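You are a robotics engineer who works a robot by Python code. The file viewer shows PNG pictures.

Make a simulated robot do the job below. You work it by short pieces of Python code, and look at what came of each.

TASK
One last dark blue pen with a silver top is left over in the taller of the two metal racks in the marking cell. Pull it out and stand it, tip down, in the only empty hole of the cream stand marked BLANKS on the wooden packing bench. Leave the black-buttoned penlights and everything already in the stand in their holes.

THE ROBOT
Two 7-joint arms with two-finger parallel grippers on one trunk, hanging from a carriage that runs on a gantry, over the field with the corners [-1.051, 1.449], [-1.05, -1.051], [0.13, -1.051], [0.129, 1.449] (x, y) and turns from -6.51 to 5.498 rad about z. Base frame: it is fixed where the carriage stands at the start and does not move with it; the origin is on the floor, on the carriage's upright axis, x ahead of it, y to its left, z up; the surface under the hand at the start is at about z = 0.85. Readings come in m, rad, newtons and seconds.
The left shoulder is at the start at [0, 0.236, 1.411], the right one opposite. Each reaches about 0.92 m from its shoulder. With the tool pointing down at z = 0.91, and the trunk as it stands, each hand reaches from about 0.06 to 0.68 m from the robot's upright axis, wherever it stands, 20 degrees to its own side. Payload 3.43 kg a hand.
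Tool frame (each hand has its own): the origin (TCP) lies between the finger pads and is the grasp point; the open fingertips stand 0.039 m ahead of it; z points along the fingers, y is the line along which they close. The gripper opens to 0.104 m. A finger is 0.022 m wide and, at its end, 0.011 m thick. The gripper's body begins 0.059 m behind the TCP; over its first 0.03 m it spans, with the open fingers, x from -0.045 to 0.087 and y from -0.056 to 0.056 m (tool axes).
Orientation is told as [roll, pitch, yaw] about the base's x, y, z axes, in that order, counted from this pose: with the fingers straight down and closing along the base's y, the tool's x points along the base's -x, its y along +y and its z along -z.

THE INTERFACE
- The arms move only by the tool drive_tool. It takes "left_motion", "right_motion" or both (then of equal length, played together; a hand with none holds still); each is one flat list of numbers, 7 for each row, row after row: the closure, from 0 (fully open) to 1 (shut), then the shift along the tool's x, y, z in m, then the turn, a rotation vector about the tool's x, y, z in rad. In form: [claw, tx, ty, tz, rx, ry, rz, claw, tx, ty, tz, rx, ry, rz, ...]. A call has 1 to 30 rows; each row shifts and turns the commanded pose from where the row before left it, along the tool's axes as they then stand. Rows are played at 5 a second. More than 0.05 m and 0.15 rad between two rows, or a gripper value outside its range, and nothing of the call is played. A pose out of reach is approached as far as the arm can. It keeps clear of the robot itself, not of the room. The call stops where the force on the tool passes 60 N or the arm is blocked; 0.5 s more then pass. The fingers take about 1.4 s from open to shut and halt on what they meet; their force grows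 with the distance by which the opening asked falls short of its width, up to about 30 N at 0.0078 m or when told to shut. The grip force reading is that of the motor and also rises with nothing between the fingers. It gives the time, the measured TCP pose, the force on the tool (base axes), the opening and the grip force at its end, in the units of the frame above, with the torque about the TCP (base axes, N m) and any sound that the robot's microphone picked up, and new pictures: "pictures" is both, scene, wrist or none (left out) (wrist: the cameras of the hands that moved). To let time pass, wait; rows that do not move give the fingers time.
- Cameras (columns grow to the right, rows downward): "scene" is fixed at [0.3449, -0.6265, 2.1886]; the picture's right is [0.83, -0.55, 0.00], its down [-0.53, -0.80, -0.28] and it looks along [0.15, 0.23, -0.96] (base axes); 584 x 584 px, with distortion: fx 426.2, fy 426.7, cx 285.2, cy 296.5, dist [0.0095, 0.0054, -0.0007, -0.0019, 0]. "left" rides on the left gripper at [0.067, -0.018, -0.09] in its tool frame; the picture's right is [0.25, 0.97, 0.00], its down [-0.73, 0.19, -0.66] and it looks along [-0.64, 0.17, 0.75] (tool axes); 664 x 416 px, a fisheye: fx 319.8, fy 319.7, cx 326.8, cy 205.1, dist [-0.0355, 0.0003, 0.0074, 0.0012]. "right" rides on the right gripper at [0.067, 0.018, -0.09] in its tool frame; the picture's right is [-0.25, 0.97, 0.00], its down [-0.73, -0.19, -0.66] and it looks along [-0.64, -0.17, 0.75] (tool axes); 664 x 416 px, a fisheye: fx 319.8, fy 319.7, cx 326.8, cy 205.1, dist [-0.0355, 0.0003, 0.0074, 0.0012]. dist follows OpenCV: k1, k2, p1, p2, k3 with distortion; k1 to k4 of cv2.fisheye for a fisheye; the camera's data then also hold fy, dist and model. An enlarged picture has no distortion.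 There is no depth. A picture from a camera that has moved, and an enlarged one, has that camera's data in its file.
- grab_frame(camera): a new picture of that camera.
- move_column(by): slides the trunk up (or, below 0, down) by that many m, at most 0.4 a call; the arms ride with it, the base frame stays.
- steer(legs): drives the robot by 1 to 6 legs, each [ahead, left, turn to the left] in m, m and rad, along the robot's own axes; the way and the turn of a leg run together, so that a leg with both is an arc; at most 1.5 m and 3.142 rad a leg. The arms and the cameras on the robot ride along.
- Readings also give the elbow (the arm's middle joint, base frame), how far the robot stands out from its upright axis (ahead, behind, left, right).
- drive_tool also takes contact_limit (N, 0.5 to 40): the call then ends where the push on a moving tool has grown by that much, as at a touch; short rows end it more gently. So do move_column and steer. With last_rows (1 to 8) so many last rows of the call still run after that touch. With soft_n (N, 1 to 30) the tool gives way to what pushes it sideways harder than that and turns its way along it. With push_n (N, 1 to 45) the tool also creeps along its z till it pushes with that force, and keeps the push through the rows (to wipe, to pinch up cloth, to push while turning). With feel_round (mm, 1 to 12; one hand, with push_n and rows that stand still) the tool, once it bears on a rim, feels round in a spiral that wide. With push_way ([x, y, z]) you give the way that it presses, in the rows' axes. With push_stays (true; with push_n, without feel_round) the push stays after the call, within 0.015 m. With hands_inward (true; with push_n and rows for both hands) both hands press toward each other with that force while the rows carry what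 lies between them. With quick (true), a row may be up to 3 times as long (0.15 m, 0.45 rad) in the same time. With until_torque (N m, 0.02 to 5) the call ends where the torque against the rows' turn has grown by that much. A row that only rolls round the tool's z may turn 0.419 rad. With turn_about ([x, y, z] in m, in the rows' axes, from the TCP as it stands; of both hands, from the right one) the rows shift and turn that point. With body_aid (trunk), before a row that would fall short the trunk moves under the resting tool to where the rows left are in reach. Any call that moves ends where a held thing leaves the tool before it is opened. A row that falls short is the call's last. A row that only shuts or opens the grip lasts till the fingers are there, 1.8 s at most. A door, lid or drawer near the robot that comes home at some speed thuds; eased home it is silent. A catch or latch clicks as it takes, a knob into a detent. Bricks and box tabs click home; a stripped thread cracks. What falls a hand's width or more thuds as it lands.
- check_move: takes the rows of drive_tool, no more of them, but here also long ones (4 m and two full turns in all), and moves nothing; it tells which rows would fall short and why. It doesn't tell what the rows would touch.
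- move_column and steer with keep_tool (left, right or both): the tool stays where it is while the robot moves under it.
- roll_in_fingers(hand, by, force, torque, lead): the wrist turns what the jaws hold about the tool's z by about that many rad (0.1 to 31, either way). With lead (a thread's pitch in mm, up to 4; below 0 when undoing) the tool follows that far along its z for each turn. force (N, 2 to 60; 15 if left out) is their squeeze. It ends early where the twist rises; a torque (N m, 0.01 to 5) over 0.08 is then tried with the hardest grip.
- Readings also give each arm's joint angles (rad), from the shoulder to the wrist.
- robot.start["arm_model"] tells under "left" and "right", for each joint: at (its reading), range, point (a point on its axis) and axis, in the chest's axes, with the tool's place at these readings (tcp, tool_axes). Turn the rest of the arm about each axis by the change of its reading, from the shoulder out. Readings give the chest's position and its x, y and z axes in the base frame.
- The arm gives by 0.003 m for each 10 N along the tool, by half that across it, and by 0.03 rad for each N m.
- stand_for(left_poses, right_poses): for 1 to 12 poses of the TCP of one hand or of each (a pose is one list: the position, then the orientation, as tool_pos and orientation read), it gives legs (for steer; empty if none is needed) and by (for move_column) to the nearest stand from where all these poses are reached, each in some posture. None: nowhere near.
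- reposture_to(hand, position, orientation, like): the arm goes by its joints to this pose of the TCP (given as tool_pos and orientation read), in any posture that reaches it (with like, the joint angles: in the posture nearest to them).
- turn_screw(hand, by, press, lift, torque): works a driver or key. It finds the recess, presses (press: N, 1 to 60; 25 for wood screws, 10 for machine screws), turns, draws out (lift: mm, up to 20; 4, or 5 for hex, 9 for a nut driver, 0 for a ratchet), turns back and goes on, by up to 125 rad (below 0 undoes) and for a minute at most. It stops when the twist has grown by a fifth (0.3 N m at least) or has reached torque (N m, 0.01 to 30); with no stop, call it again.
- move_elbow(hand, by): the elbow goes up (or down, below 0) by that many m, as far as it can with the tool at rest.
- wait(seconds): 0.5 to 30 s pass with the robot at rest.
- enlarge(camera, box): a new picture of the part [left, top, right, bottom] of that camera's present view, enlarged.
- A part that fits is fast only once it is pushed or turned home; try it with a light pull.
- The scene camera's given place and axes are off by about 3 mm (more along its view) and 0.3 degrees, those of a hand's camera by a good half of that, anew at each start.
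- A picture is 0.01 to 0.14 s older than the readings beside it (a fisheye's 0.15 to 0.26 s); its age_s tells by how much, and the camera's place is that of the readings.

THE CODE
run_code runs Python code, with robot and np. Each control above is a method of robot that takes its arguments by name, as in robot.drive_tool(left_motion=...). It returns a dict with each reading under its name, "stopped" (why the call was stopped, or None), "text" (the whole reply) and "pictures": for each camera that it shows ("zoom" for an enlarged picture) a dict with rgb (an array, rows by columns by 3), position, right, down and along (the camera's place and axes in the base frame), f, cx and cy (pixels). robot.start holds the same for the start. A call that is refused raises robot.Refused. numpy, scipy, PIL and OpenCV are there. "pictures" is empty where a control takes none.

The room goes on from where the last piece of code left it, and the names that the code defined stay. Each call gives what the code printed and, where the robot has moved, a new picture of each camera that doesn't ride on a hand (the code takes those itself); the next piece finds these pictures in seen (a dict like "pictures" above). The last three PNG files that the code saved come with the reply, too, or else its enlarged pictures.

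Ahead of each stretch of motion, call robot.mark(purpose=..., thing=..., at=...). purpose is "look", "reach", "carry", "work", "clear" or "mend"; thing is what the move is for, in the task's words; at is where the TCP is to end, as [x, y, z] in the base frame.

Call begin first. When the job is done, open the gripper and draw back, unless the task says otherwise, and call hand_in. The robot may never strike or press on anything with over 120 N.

Request:
begin()

```text
The code runs in /workdir/runs/start0.
clock: 0.0
left_tool_pos: [0.6209, 0.3948, 1.1679]
left_orientation: [0.0, 0.0, 0.0]
left_force: [-0.6, -0.5, 0.9]
left_moment: [-0.02, 0.0, 0.01]
left_opening: 0.1037
left_gripper_force: 0.1
left_joint angles: [0.25, 0.984, -0.072, 1.107, 1.972, 2.723, 1.723]
left_elbow: [0.2778, 0.3092, 1.2531]
right_tool_pos: [0.3627, -0.4105, 1.1524]
right_orientation: [0.0, 0.0, -0.001]
right_force: [0.2, -0.8, 0.1]
right_moment: [-0.02, 0.0, 0.05]
right_opening: 0.1038
right_gripper_force: 0.0
right_joint angles: [0.452, -0.675, 1.637, 1.1, 1.847, 2.861, 1.395]
right_elbow: [0.0489, -0.261, 1.2243]
trunk travel left (down, up): [-0.424, 0.216]
robot x, y, heading: [0.0029, -0.003, 0.002]
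stands out: [0.675, 0.18, 0.46, 0.478]
chest position: [-0.0011, -0.0004, 1.4107]
chest axes: [[1.0, 0.0, 0.0], [0.0, 1.0, 0.0], [0.0, 0.0, 1.0]]
at 0 s; pictures: scene
```

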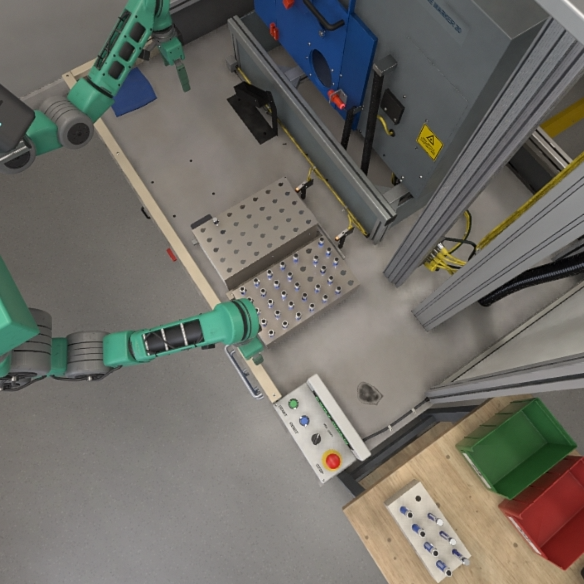

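```python
print(robot.start.keys())
print(robot.start['arm_model'])
for k,v in robot.start['pictures'].items():
    print(k,{a:b for a,b in v.items() if a!='rgb'})
z1=robot.enlarge(camera='scene',box=[180,165,370,355])
z2=robot.enlarge(camera='scene',box=[370,464,490,584])
z3=robot.enlarge(camera='scene',box=[180,185,270,275])
print(z1.keys()); print(z1['text'])
print({a:b for a,b in z1['pictures']['zoom'].items() if a!='rgb'}, z1['pictures']['zoom']['rgb'].shape)
```

```text
dict_keys(['stopped', 'text', 'clock', 'left_tool_pos', 'left_orientation', 'left_force', 'left_moment', 'left_opening', 'left_gripper_force', 'left_joint angles', 'left_elbow', 'right_tool_pos', 'right_orientation', 'right_force', 'right_moment', 'right_opening', 'right_gripper_force', 'right_joint angles', 'right_elbow', 'trunk travel left (down, up)', 'robot x, y, heading', 'stands out', 'chest position', 'chest axes', 'pictures', 'arm_model'])
{'left': {'at': [0.24993, 0.98454, -0.07103, 1.10724, 1.97309, 2.72236, 1.72299], 'range': [[-1.8675, 1.8675], [-1.15192, 2.16421], [-0.45379, 1.65806], [0.03491, 2.56563], [-2.86234, 2.86234], [-2.86234, 2.86234], [-3.00197, 3.00197]], 'point': [[0.0, 0.2359, 0.1028], [0.0, 0.2359, 0.0], [0.1305, 0.2692, -0.0895], [0.2767, 0.3066, -0.1586], [0.3977, 0.3374, -0.14], [0.6212, 0.3945, -0.0286], [0.6212, 0.3945, -0.0986]], 'axis': [[0.0, 0.0, 1.0], [0.2474, -0.9689, 0.0], [0.2474, -0.9689, 0.0], [0.2474, -0.9689, 0.0], [-0.8726, -0.2228, -0.4348], [-0.8559, 0.1313, 0.5001], [-0.0001, 0.0001, 1.0]], 'slides': [False, False, False, False, False, False, False], 'tcp': [0.6212, 0.3945, -0.2431], 'tool_axes': [[-1.0, 0.0, 0.0], [0.0, 1.0, -0.0001], [0.0001, -0.0001, -1.0]]}, 'right': {'at': [0.45204, -0.67597, 1.63729, 1.09903, 1.84708, 2.8599, 1.39522], 'range':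 [[-1.8675, 1.8675], [-1.15192, 2.16421], [-0.45379, 1.65806], [0.03491, 2.56563], [-2.86234, 2.86234], [-2.86234, 2.86234], [-3.00197, 3.00197]], 'point': [[0.0, -0.2359, 0.1028], [0.0, -0.2359, 0.0], [-0.091, -0.1917, -0.1261], [0.0476, -0.259, -0.1879], [0.1591, -0.3132, -0.1644], [0.3624, -0.4119, -0.0439], [0.3625, -0.4119, -0.1139]], 'axis': [[0.0, 0.0, -1.0], [-0.4368, -0.8996, 0.0], [-0.4368, -0.8996, 0.0], [-0.4368, -0.8996, 0.0], [0.7939, -0.3854, 0.4703], [0.8527, -0.1514, -0.5], [0.0002, 0.0001, -1.0]], 'slides': [False, False, False, False, False, False, False], 'tcp': [0.3625, -0.4119, -0.2584], 'tool_axes': [[-1.0, 0.0001, -0.0002], [0.0001, 1.0, 0.0001], [0.0002, 0.0001, -1.0]]}}
scene {'position': array([ 0.3449, -0.6265,  2.1886]), 'right': array([ 0.8345, -0.5511,  0.    ]), 'down': array([-0.5298, -0.8021, -0.2755]), 'along': array([ 0.1518,  0.2299, -0.9613]), 'f': 426.2, 'cx': 285.2, 'cy': 296.5, 'fy': 426.7, 'dist': array([ 0.0095,  0.0054, -0.0007, -0.0019,  0.    ]), 'model': 'radial', 'age_s': 0.046}
right {'position': array([ 0.295 , -0.395 ,  1.2415]), 'right': array([ 2.534e-01,  9.674e-01, -1.000e-04]), 'down': array([ 0.7291, -0.191 ,  0.6573]), 'along': array([ 0.6358, -0.1666, -0.7536]), 'f': 319.8, 'cx': 326.8, 'cy': 205.1, 'fy': 319.7, 'dist': array([-0.0355,  0.0003,  0.0074,  0.0012]), 'model': 'fisheye', 'age_s': 0.158}
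left {'position': array([0.5544, 0.378 , 1.2568]), 'right': array([-0.2531,  0.9674, -0.0012]), 'down': array([0.7285, 0.1914, 0.6578]), 'along': array([ 0.6366,  0.1656, -0.7532]), 'f': 319.8, 'cx': 326.8, 'cy': 205.1, 'fy': 319.7, 'dist': array([-0.0355,  0.0003,  0.0074,  0.0012]), 'model': 'fisheye', 'age_s': 0.201}
dict_keys(['stopped', 'text', '3.08 times; it has an f, cx and cy of its own', 'pictures'])
3.08 times; it has an f, cx and cy of its own
{'position': array([ 0.3449, -0.6265,  2.1886]), 'right': array([ 0.8345, -0.5511,  0.    ]), 'down': array([-0.5298, -0.8021, -0.2755]), 'along': array([ 0.1518,  0.2299, -0.9613]), 'f': 1311.4, 'cx': 322.9, 'cy': 403.8, 'age_s': 0.046} (584, 584, 3)
at 0 s; pictures: 002_zoom.png, 003_zoom.png, 004_zoom.png
```

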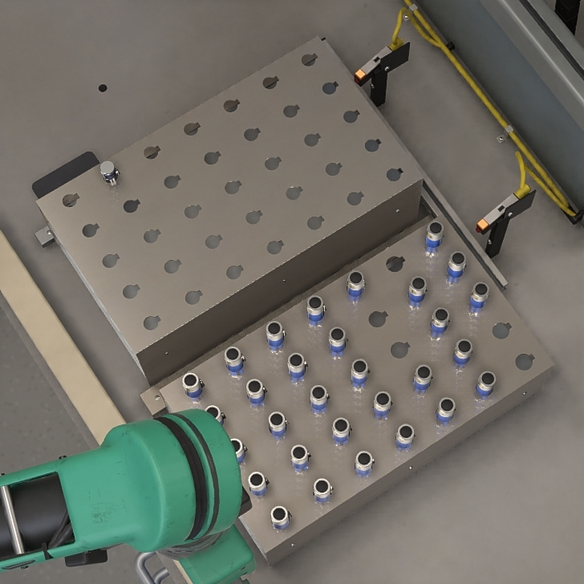

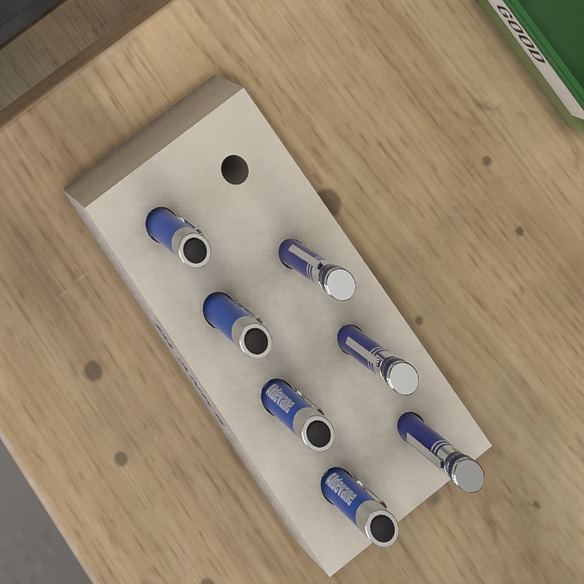

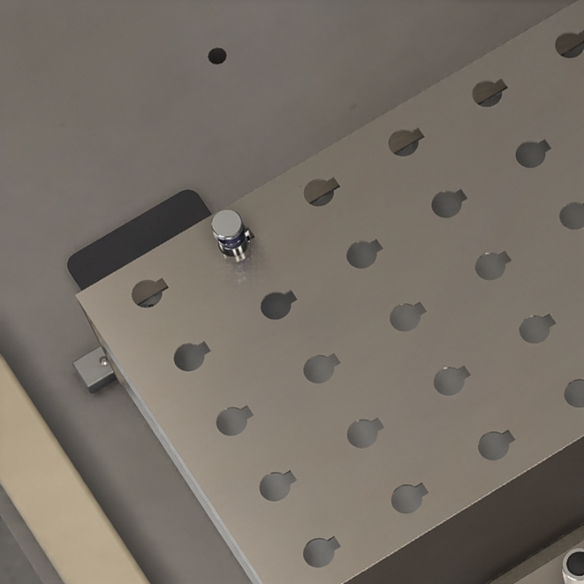

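```python
from PIL import Image
import cv2
def save(p,name,scale=1):
    im=Image.fromarray(np.asarray(p['rgb']).astype(np.uint8))
    if scale!=1: im=im.resize((int(im.width*scale),int(im.height*scale)),Image.LANCZOS)
    im.save(name)
R0=robot.grab_frame(camera='right')['pictures']['right']
L0=robot.grab_frame(camera='left')['pictures']['left']
S0=robot.grab_frame(camera='scene')['pictures']['scene']
save(R0,'r0.png',1.5);save(L0,'l0.png',1.5);save(S0,'s0.png',2)
```

```text
at 0 s; pictures: r0.png, l0.png, s0.png
```

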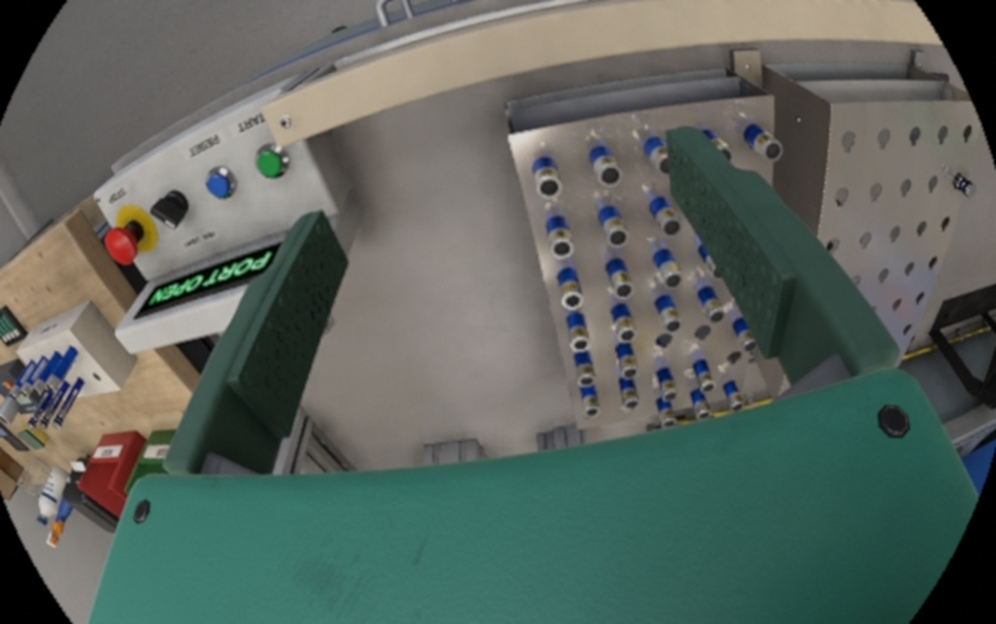

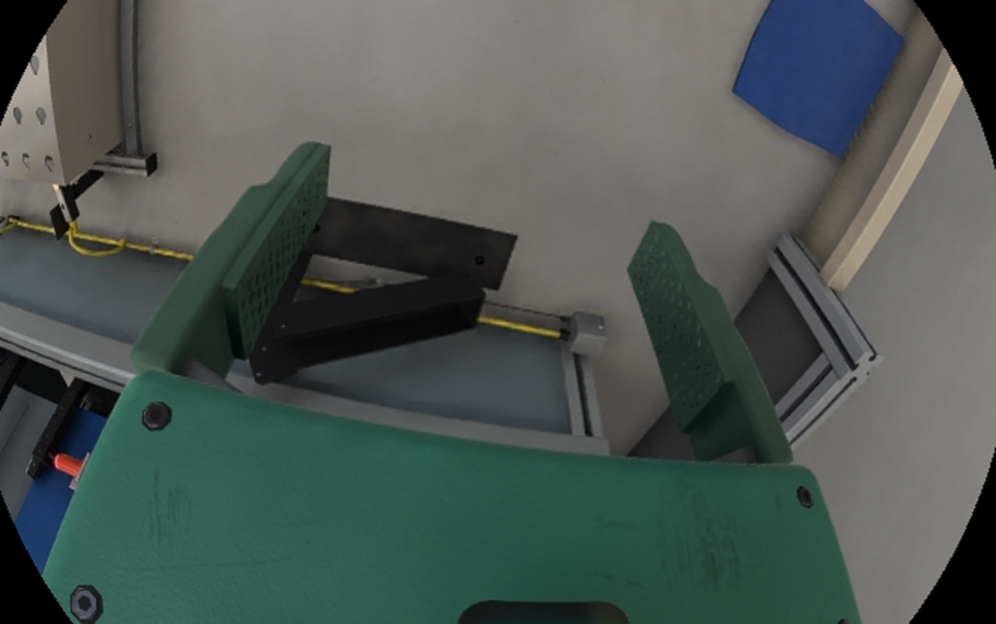

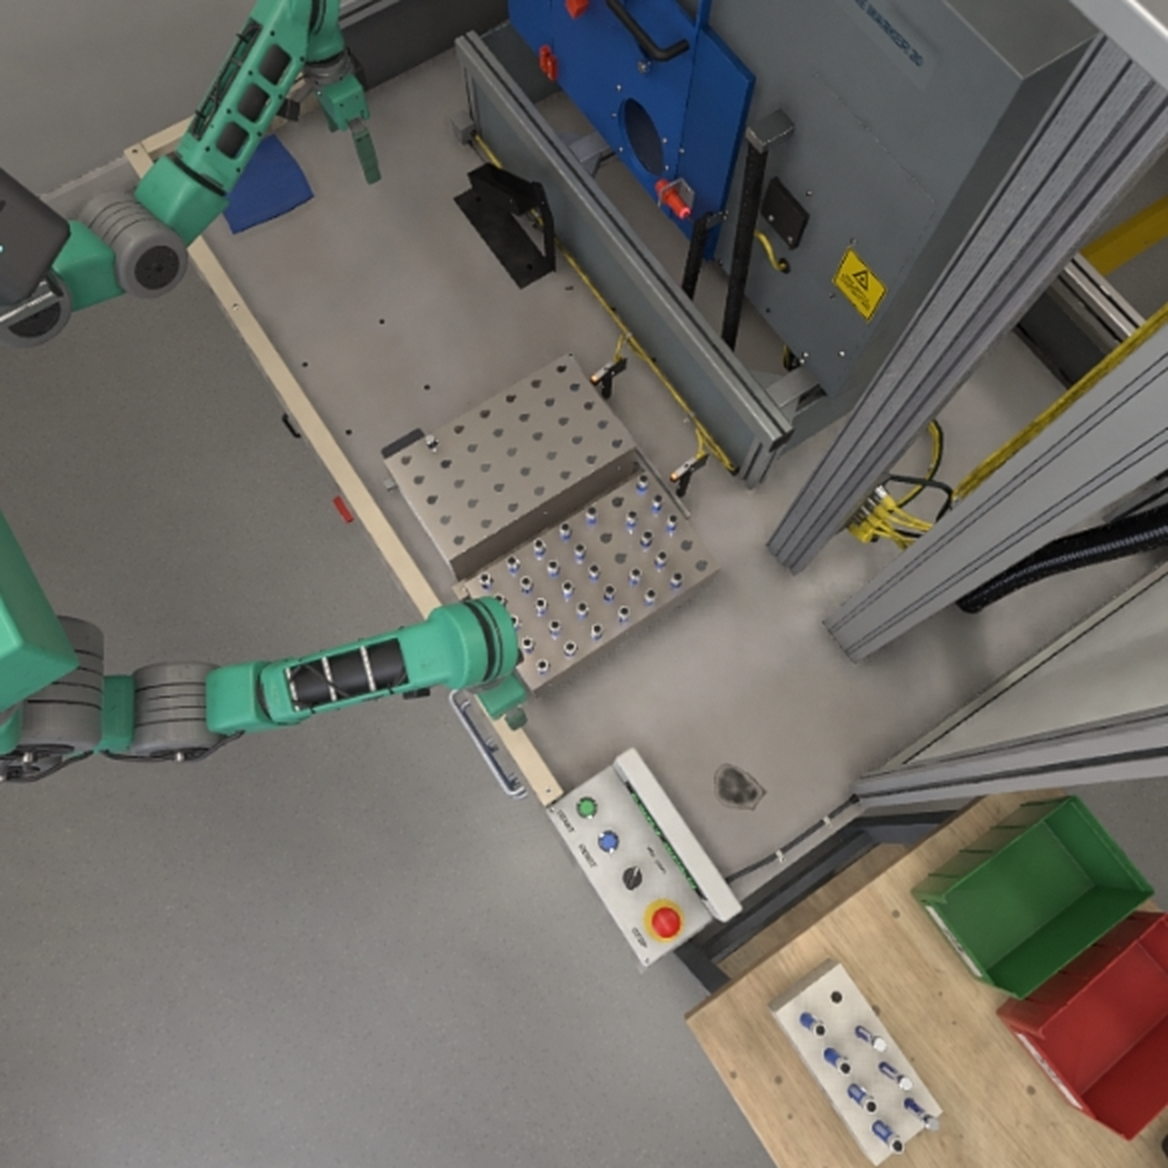

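```python
def zoom(cam,box):
    return robot.enlarge(camera=cam,box=box)['pictures']['zoom']
ZRp=zoom('right',[544,55,664,175])
ZRs=zoom('right',[0,185,110,295])
ZSp=zoom('scene',[196,202,236,242])
for z in (ZRp,ZRs,ZSp): print({a:b for a,b in z.items() if a!='rgb'}, z['rgb'].shape)
```

```text
{'position': array([ 0.295 , -0.395 ,  1.2415]), 'right': array([ 2.534e-01,  9.674e-01, -1.000e-04]), 'down': array([ 0.7291, -0.191 ,  0.6573]), 'along': array([ 0.6358, -0.1666, -0.7536]), 'f': 327.2, 'cx': -37.7, 'cy': 701.4, 'age_s': 0.158} (664, 664, 3)
{'position': array([ 0.295 , -0.395 ,  1.2415]), 'right': array([ 2.534e-01,  9.674e-01, -1.000e-04]), 'down': array([ 0.7291, -0.191 ,  0.6573]), 'along': array([ 0.6358, -0.1666, -0.7536]), 'f': 651.0, 'cx': 1200.7, 'cy': 201.7, 'age_s': 0.158} (664, 664, 3)
{'position': array([ 0.3449, -0.6265,  2.1886]), 'right': array([ 0.8345, -0.5511,  0.    ]), 'down': array([-0.5298, -0.8021, -0.2755]), 'along': array([ 0.1518,  0.2299, -0.9613]), 'f': 6226.1, 'cx': 1300.3, 'cy': 1377.1, 'age_s': 0.046} (584, 584, 3)
at 0 s; pictures: 008_zoom.png, 009_zoom.png, 010_zoom.png
```

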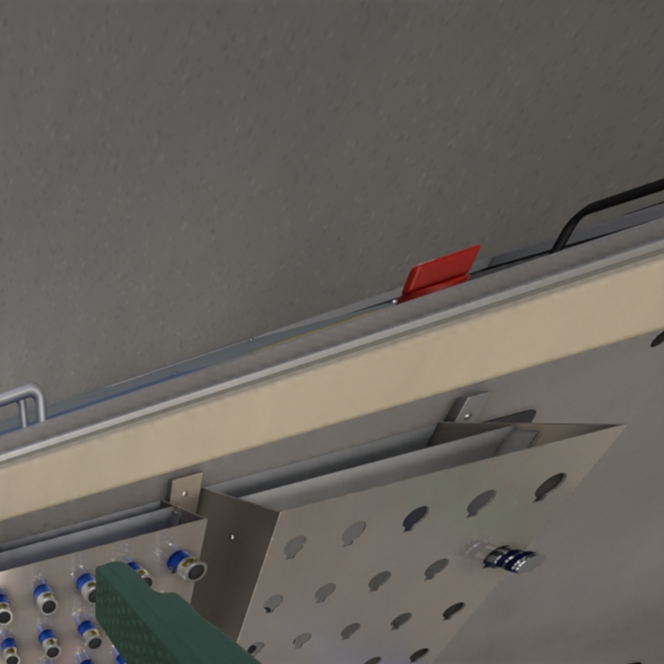

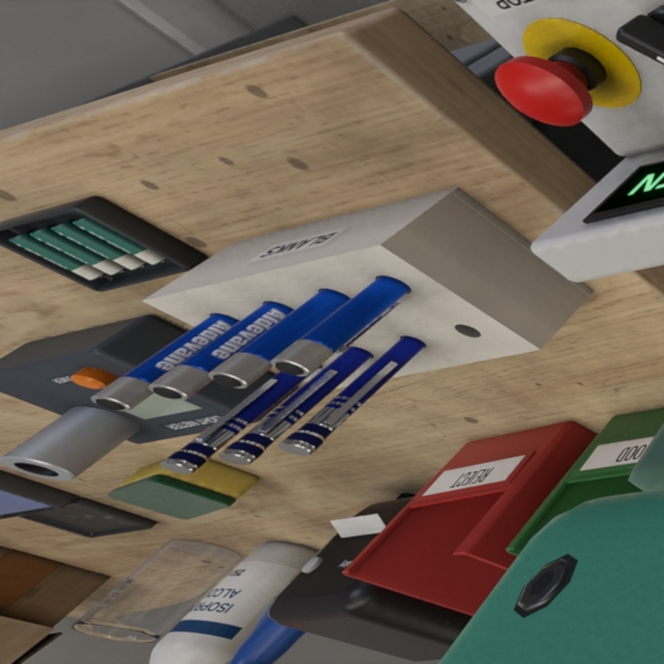

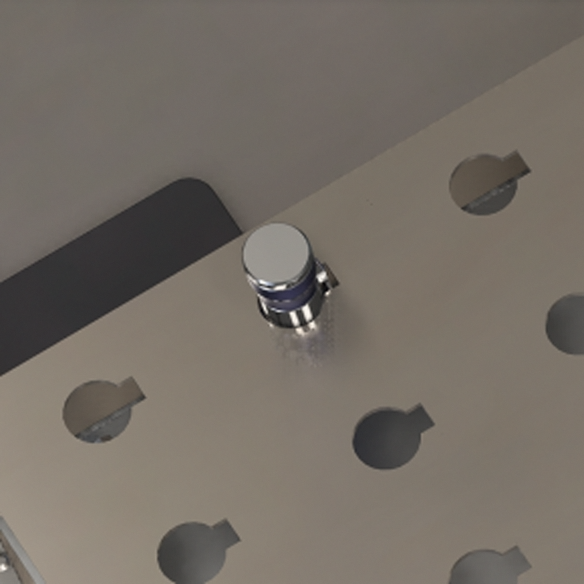

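```python
def ray(p,u,v):
    f=p['f'];fy=p.get('fy',f)
    K=np.array([[f,0,p['cx']],[0,fy,p['cy']],[0,0,1.]])
    pt=np.array([[[u,v]]],float)
    m=p.get('model')
    if m=='fisheye':
        # own inversion
        xd=(u-p['cx'])/f; yd=(v-p['cy'])/fy; td=np.hypot(xd,yd); k=p['dist']; t=td
        for _ in range(30):
            g=t*(1+k[0]*t**2+k[1]*t**4+k[2]*t**6+k[3]*t**8)-td
            dg=1+3*k[0]*t**2+5*k[1]*t**4+7*k[2]*t**6+9*k[3]*t**8
            t-=g/dg
        c=np.array([np.sin(t)*xd/max(td,1e-9),np.sin(t)*yd/max(td,1e-9),np.cos(t)])
    elif m=='radial':
        x,y=cv2.undistortPoints(pt,K,np.array(p['dist'],float))[0,0]; c=np.array([x,y,1.])
    else:
        c=np.array([(u-p['cx'])/f,(v-p['cy'])/fy,1.])
    d=c[0]*np.array(p['right'])+c[1]*np.array(p['down'])+c[2]*np.array(p['along'])
    return np.array(p['position'],float),d/np.linalg.norm(d)
def proj(p,X):
    d=np.array(X,float)-np.array(p['position'])
    c=np.array([d@p['right'],d@p['down'],d@p['along']])
    f=p['f'];fy=p.get('fy',f);m=p.get('model')
    if m=='fisheye':
        r=np.hypot(c[0],c[1]);t=np.arctan2(r,c[2]);k=p['dist']
        td=t*(1+k[0]*t**2+k[1]*t**4+k[2]*t**6+k[3]*t**8)
        return np.array([p['cx']+f*td*c[0]/r,p['cy']+fy*td*c[1]/r])
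    if m=='radial':
        K=np.array([[f,0,p['cx']],[0,fy,p['cy']],[0,0,1.]])
        return cv2.projectPoints(c.reshape(1,3),np.zeros(3),np.zeros(3),K,np.array(p['dist'],float))[0][0,0]
    return np.array([p['cx']+f*c[0]/c[2],p['cy']+fy*c[1]/c[2]])
def tri(*obs):
    A=np.zeros((3,3));b=np.zeros(3);rs=[ray(*o) for o in obs]
    for o,d in rs:
        M=np.eye(3)-np.outer(d,d);A+=M;b+=M@o
    X=np.linalg.solve(A,b)
    res=[np.linalg.norm(np.cross(X-o,d)) for o,d in rs]
    return X,res
def onz(p,u,v,z):
    o,d=ray(p,u,v);return o+d*(z-o[2])/d[2]
np.set_printoptions(precision=4,suppress=True)
Z1=z1['pictures']['zoom'];Z2=z2['pictures']['zoom'];Z3=z3['pictures']['zoom']
print('pen top',tri((ZSp,276,255),(ZRp,531,563)))
print('rack hole corner',tri((ZSp,97,411),(ZRp,551,485)))
print('rack hole nb',tri((ZSp,386,438),(ZRp,437,568)))
print('rack corner',tri((Z3,77,294),(ZRp,625,425)))
print('rack corner2',tri((Z1,137,353),(ZRp,279,512)))
print('stand hole',tri((Z2,234.5,169.5),(ZRs,468,331)))
print('stand c1',tri((Z2,245,88),(ZRs,540,349)))
print('stand c2',tri((Z2,84,206),(ZRs,381,246)))
print('stand c3',tri((Z2,331,577),(ZRs,143,301)))
print('stand c1 low',tri((Z2,218,75),(ZRs,594,293)))
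print('stand c2 low',tri((Z2,64,188),(ZRs,458,187)))
print('pen1 top',tri((Z2,341,285),(ZRs,296,447)))
print('pen2 top',tri((Z2,403,378),(ZRs,237,458)))
print('pen3 top',tri((Z2,468,476),(ZRs,179,467)))
print('pl1 top',tri((Z2,195,251),(ZRs,291,367)))
print('pl2 top',tri((Z2,256,342),(ZRs,228,381)))
```

```text
pen top (array([ 0.4849, -0.0126,  0.9916]), [np.float64(0.0053783212664963815), np.float64(0.005378321266496378)])
rack hole corner (array([ 0.4367, -0.0143,  0.9732]), [np.float64(0.004985437413611281), np.float64(0.0049854374136113315)])
rack hole nb (array([ 0.4852, -0.0517,  0.9715]), [np.float64(0.005252508314424138), np.float64(0.005252508314423928)])
rack corner (array([0.4087, 0.0034, 0.9729]), [np.float64(0.004850530337713255), np.float64(0.004850530337713294)])
rack corner2 (array([ 0.4099, -0.1869,  0.9675]), [np.float64(0.005880567090128484), np.float64(0.005880567090128423)])
stand hole (array([ 0.5256, -0.9904,  0.9544]), [np.float64(0.0023737773743429356), np.float64(0.0023737773743431156)])
stand c1 (array([ 0.5561, -0.9616,  0.9536]), [np.float64(0.002422534006237825), np.float64(0.002422534006237807)])
stand c2 (array([ 0.4458, -0.9594,  0.955 ]), [np.float64(0.0027389023324621265), np.float64(0.0027389023324620636)])
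stand c3 (array([ 0.4456, -1.1701,  0.9548]), [np.float64(0.0034580289146842664), np.float64(0.0034580289146843132)])
stand c1 low (array([ 0.5573, -0.9624,  0.8984]), [np.float64(0.002067653206696074), np.float64(0.002067653206695986)])
stand c2 low (array([ 0.4462, -0.9614,  0.8973]), [np.float64(0.003338759098041395), np.float64(0.0033387590980413144)])
pen1 top (array([ 0.5246, -1.0377,  1.036 ]), [np.float64(0.002774366218377473), np.float64(0.002774366218377409)])
pen2 top (array([ 0.5239, -1.0865,  1.037 ]), [np.float64(0.0025073989839679515), np.float64(0.002507398983968025)])
pen3 top (array([ 0.523 , -1.1373,  1.0369]), [np.float64(0.0024904528443640854), np.float64(0.002490452844364089)])
pl1 top (array([ 0.4752, -0.9904,  1.0184]), [np.float64(0.0026658289560405326), np.float64(0.0026658289560405305)])
pl2 top (array([ 0.4751, -1.0399,  1.0196]), [np.float64(0.002545055741252937), np.float64(0.0025450557412529423)])
at 0 s; pictures: none, as the robot has not moved
```

```python
ZRs2=zoom('right',[10,225,70,290])
ZRp2=zoom('right',[620,105,655,140])
ZSs2=zoom('scene',[405,485,455,535])
for n,(u,v) in dict(post1=(392,278),post1b=(384,273),post2=(420,322),post2b=(412,312),wall=(428,398),rail=(376,241),brk=(260,143),brk2=(228,99)).items():
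    print(n,onz(S0,u,v,0.85))
# control box display
print('display corner',tri((S0,740/2,912/2),(R0,118/1.5,328/1.5)))
print('estop',tri((S0,666/2,922/2),(R0,120/1.5,245/1.5)))
r=robot.stand_for(right_poses=[[0.483,-0.012,1.014,0,0,0],[0.483,-0.012,1.19,0,0,0]]);print(r['text'])
r=robot.stand_for(right_poses=[[0.525,-0.99,1.05,0,0,0],[0.525,-0.99,1.19,0,0,0]]);print(r['text'])
r=robot.stand_for(right_poses=[[0.483,-0.012,1.014,0,0,0],[0.483,-0.012,1.19,0,0,0],[0.525,-0.99,1.05,0,0,0],[0.525,-0.99,1.19,0,0,0]]);print(r['text'])
```

```text
post1 [ 0.8864 -0.4482  0.85  ]
post1b [ 0.8748 -0.4196  0.85  ]
post2 [ 0.871  -0.6163  0.85  ]
post2b [ 0.87   -0.5761  0.85  ]
wall [ 0.7432 -0.8165  0.85  ]
rail [ 0.9214 -0.313   0.85  ]
brk [0.7995 0.2274 0.85  ]
brk2 [0.8019 0.4535 0.85  ]
display corner (array([ 0.4696, -0.837 ,  0.9659]), [np.float64(0.013770536470906921), np.float64(0.013770536470906987)])
estop (array([ 0.3899, -0.7936,  0.9309]), [np.float64(0.0039041555601034136), np.float64(0.003904155560103279)])
legs: []
by: 0.0
legs: [[0.1263, -0.375, 0.0]]
by: 0.0
legs: [[0.1263, -0.3, 0.0], [0.0, 0.0, 0.524]]
by: -0.1
at 0 s; pictures: scene, 011_zoom.png, 012_zoom.png, 013_zoom.png
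```

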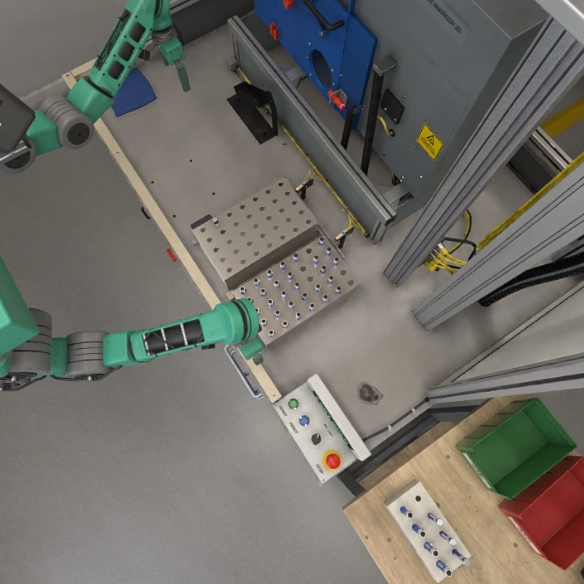

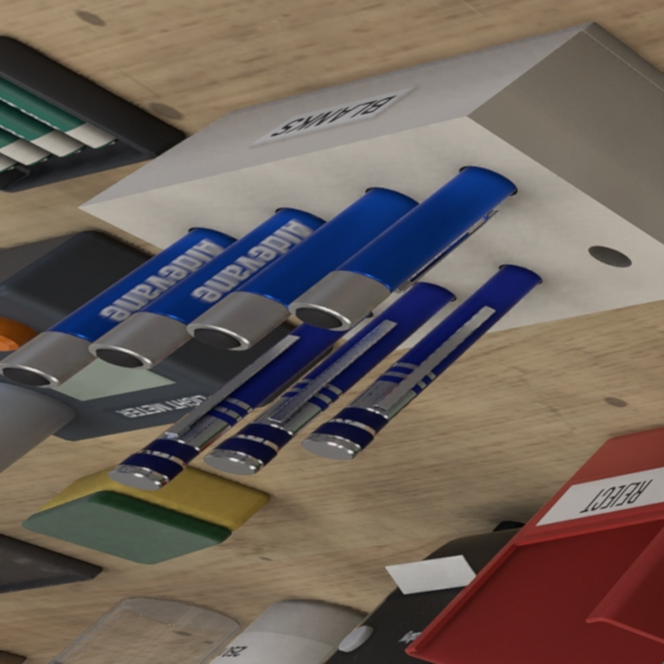

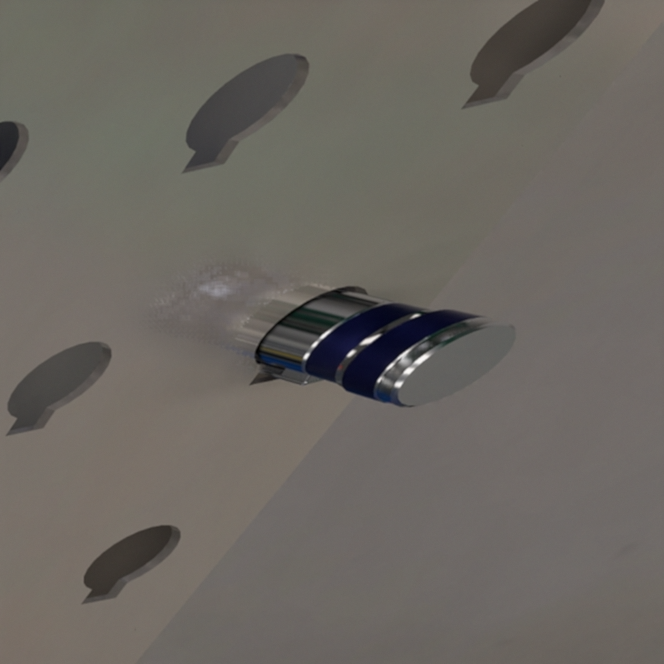

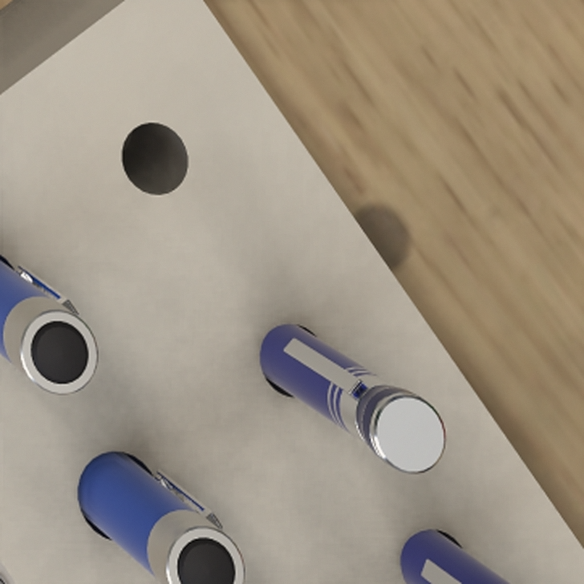

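```python
from scipy.spatial.transform import Rotation as Rot
RD=np.diag([-1.,1,-1])
def Rof(o): return Rot.from_euler('xyz',o).as_matrix()@RD
state=robot.start
def rows_for(pts,claws,oris=None,st=None):
    st=st or state
    p=np.array(st['right_tool_pos'],float);R=Rof(st['right_orientation']);out=[]
    for i,q in enumerate(pts):
        q=np.array(q,float)
        t=R.T@(q-p)
        Rn=R if oris is None else Rof(oris[i])
        rv=Rot.from_matrix(R.T@Rn).as_rotvec()
        out+=[float(claws[i]),*map(float,t),*map(float,rv)]
        p=q;R=Rn
    return out
def ease(n,ramp=3):
    w=np.array([min(1,(i+0.7)/ramp,(n-i-0.3)/ramp) for i in range(n)]);return np.cumsum(w)/w.sum()
def show(r):
    for k in ['stopped','clock','right_tool_pos','right_orientation','right_force','right_moment','right_opening','right_gripper_force','right_joint angles','right_elbow','left_tool_pos','robot x, y, heading','chest position']:
        print(k,r.get(k))
p0=np.array(state['right_tool_pos']);p1=np.array([0.482,-0.012,1.065])
s=ease(13)
pts=[np.r_[(p0+(p1-p0)*a)[:2],p0[2]+(p1[2]-p0[2])*a**2] for a in s]
rows=rows_for(pts,0.6*s,[[0,0,0]]*13)
c=robot.check_move(right_motion=rows+[0.6,0,0,0.052,0,0,0, 1,0,0,-0.17,0,0,0]);print(c['text'])
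print(np.linalg.norm(np.array(rows).reshape(-1,7)[:,1:4],axis=1))
```

```text
every row is in reach
[0.0093 0.0227 0.036  0.0402 0.0403 0.0406 0.0409 0.0412 0.0417 0.0421
 0.0384 0.0244 0.0101]
at 0 s; pictures: scene
```

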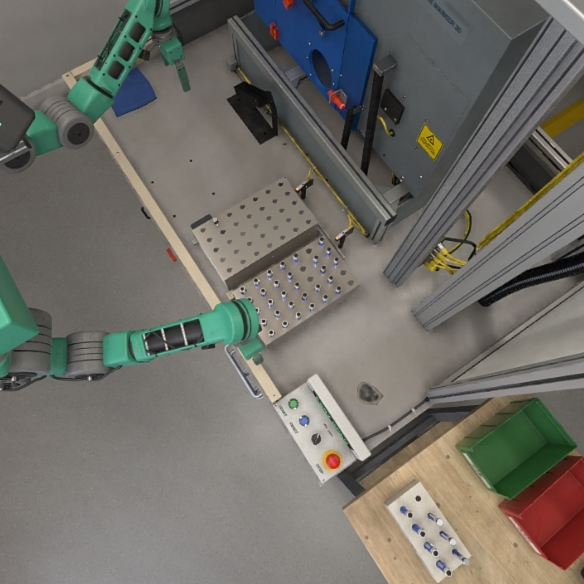

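```python
robot.mark(purpose='reach',thing='dark blue pen with a silver top',at=[0.482,-0.012,1.065])
state=robot.drive_tool(right_motion=rows);show(state)
R1=robot.grab_frame(camera='right')['pictures']['right']
print({a:b for a,b in R1.items() if a!='rgb'})
save(R1,'r1.png',1.5)
u,v=proj(R1,[0.483,-0.012,0.99]);print(u,v)
ZR1=zoom('right',[int(u-60),int(v-60),int(u+60),int(v+60)]);save(ZR1,'zr1.png')
```

```text
stopped None
clock 3.8
right_tool_pos [0.4828, -0.0142, 1.0628]
right_orientation [-0.002, -0.002, 0.004]
right_force [0.1, -0.4, -0.3]
right_moment [-0.01, -0.02, 0.0]
right_opening 0.0402
right_gripper_force 0.0
right_joint angles [-0.431, 0.04, 0.953, 0.906, 2.204, 2.435, 2.632]
right_elbow [0.1475, -0.1695, 1.1925]
left_tool_pos [0.6208, 0.3948, 1.1679]
robot x, y, heading [0.0029, -0.003, 0.002]
chest position [-0.0013, -0.001, 1.4098]
{'position': array([0.4152, 0.0024, 1.1518]), 'right': array([ 0.2487,  0.9686, -0.0012]), 'down': array([ 0.7288, -0.1863,  0.6589]), 'along': array([ 0.6381, -0.1648, -0.7522]), 'f': 319.8, 'cx': 326.8, 'cy': 205.1, 'fy': 319.7, 'dist': array([-0.0355,  0.0003,  0.0074,  0.0012]), 'model': 'fisheye', 'age_s': 0.168}
332.5213956202391 104.78328498463077
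at 4 s; pictures: scene, r1.png, zr1.png
```

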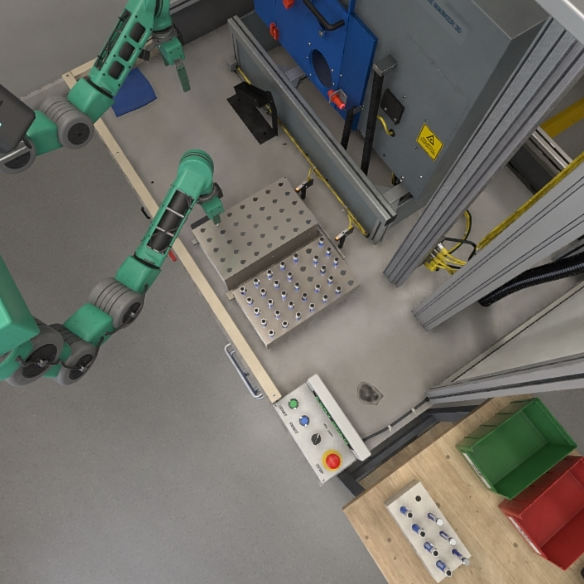

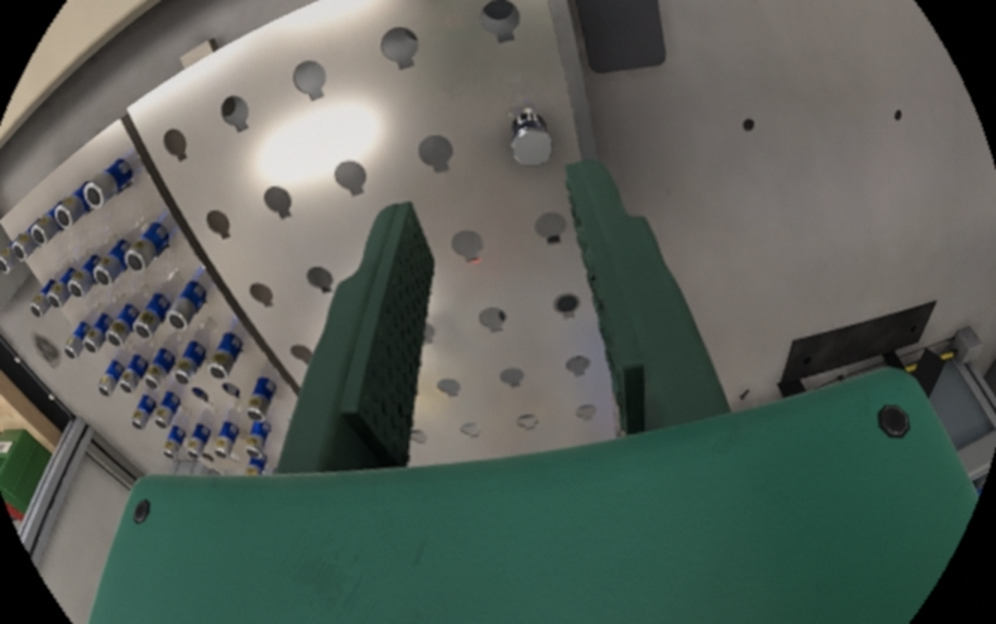

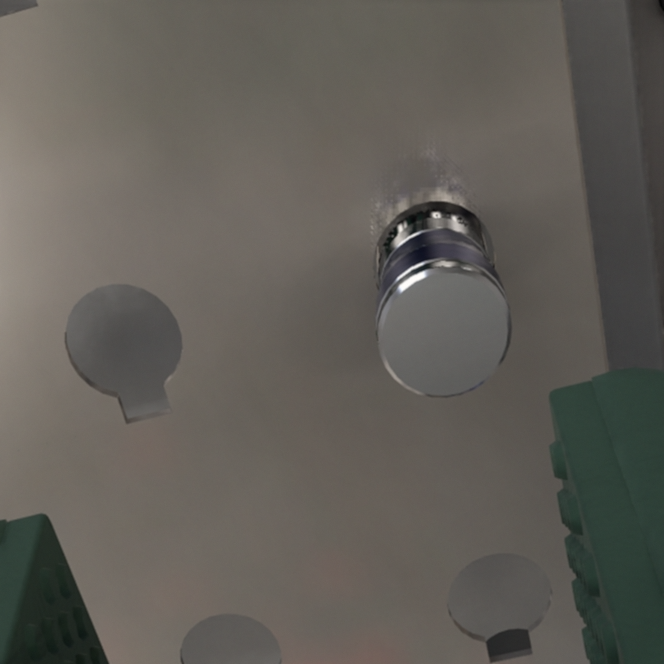

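```python
print('top',tri((ZR1,444.5,333),(ZRp2,457,365)))
print('top3',tri((ZR1,444.5,333),(ZRp2,457,365),(ZSp,276,255)))
print('top s',tri((ZR1,444.5,333),(ZSp,276,255)))
print('nb hole',tri((ZR1,123.5,341),(ZRp2,247,102)))
print('next hole',tri((ZR1,499.5,598),(ZRp2,247,102)))
print('nb next',tri((ZR1,231,655),(ZRp2,59,380)))
print('pen hole',tri((ZR1,434,258),(ZRp2,311,328)))
print('corner2',tri((R1,128/1.5,108/1.5),(ZRp,279,512)))
ZF1=zoom('right',[215,85,445,315]);save(ZF1,'zf1.png')
st1=state
P=np.array(state['right_tool_pos']);R=Rof(state['right_orientation'])
for sx in(-1,1):
  for sy in (-1,1):
    print(sx,sy,proj(ZF1,P+R@[sx*0.011,sy*0.0201,0.039]),proj(ZF1,P+R@[sx*0.011,sy*0.0201,0.0]))
ZW1=zoom('right',[80,0,420,300]);save(ZW1,'zw1.png')
ZS1=zoom('scene',[180,170,250,240]);save(ZS1,'zs1.png')
```

```text
top (array([0.4849, 0.0006, 0.9861]), [np.float64(0.0008466399996257681), np.float64(0.0008466399996259464)])
top3 (array([ 0.4874, -0.0029,  0.9827]), [np.float64(0.003967668187783874), np.float64(0.005284519939592483), np.float64(0.008183945507655192)])
top s (array([0.4936, 0.0001, 0.9613]), [np.float64(0.000754868835468053), np.float64(0.0007548688354681893)])
nb hole (array([ 0.4597, -0.0346,  0.9674]), [np.float64(0.021928532108192973), np.float64(0.021928532108192966)])
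next hole (array([ 0.4857, -0.0022,  0.9606]), [np.float64(0.0421151133849206), np.float64(0.042115113384920806)])
nb next (array([ 0.5053, -0.0345,  0.971 ]), [np.float64(0.01973705246354894), np.float64(0.019737052463548867)])
pen hole (array([0.4848, 0.0008, 0.9646]), [np.float64(0.0012256455432881458), np.float64(0.0012256455432880892)])
corner2 (array([ 0.4069, -0.1786,  0.9628]), [np.float64(0.0009010064411537103), np.float64(0.0009010064411536408)])
-1 -1 [235.6319 239.322 ] [215.1454 385.7919]
-1 1 [452.7207 190.8203] [485.8532 333.4323]
1 -1 [193.6992 132.3222] [159.2932 268.7474]
1 1 [431.6968  73.2667] [463.3216 201.6265]
at 4 s; pictures: zf1.png, zw1.png, zs1.png
```

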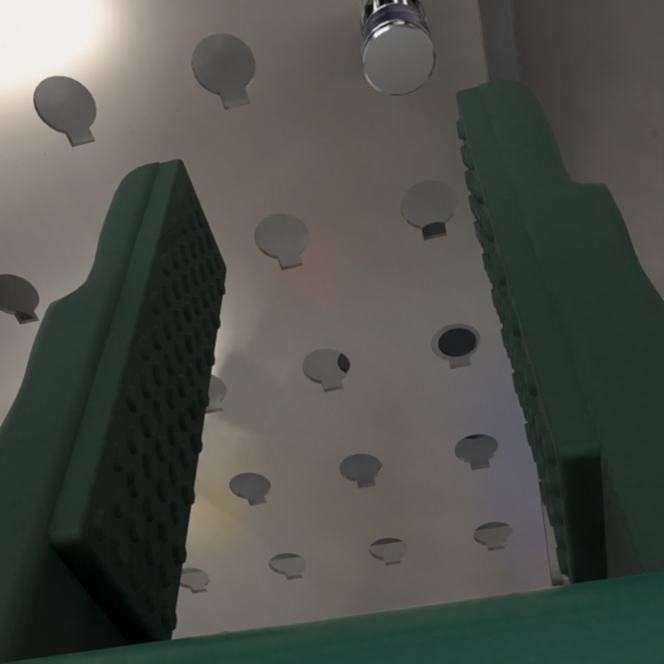

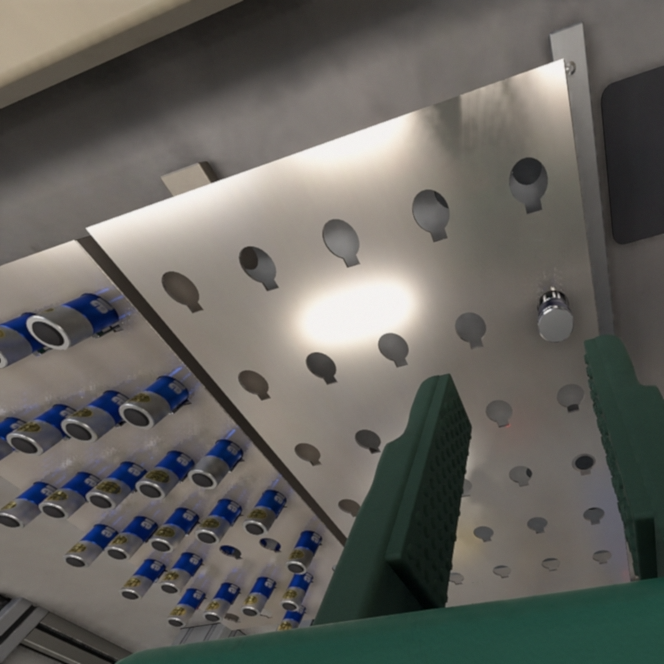

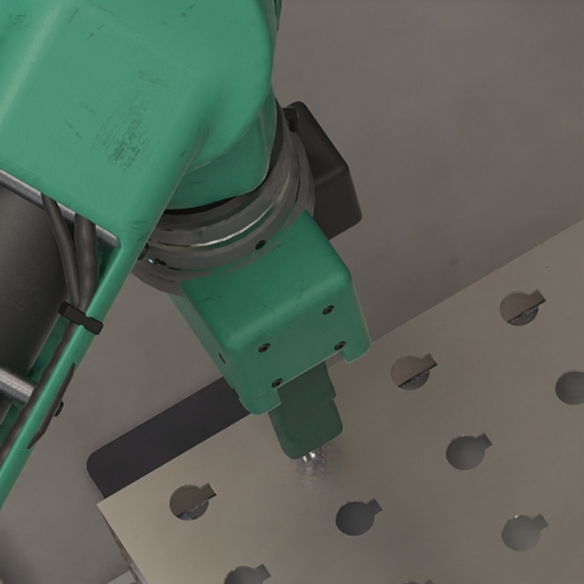

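```python
def crop(p,box,sc,name):
    im=Image.fromarray(np.asarray(p['rgb']).astype(np.uint8)).crop(box);im=im.resize((im.width*sc,im.height*sc),Image.BICUBIC)
    a=np.asarray(im).astype(float);a=255*(a/255)**0.6
    Image.fromarray(a.astype(np.uint8)).save(name)
crop(R0,(120,125,260,305),5,'a.png');crop(R0,(420,70,560,250),5,'b.png');crop(ZF1,(0,60,664,664),1,'c.png')
```

```text
at 4 s; pictures: a.png, b.png, c.png
```

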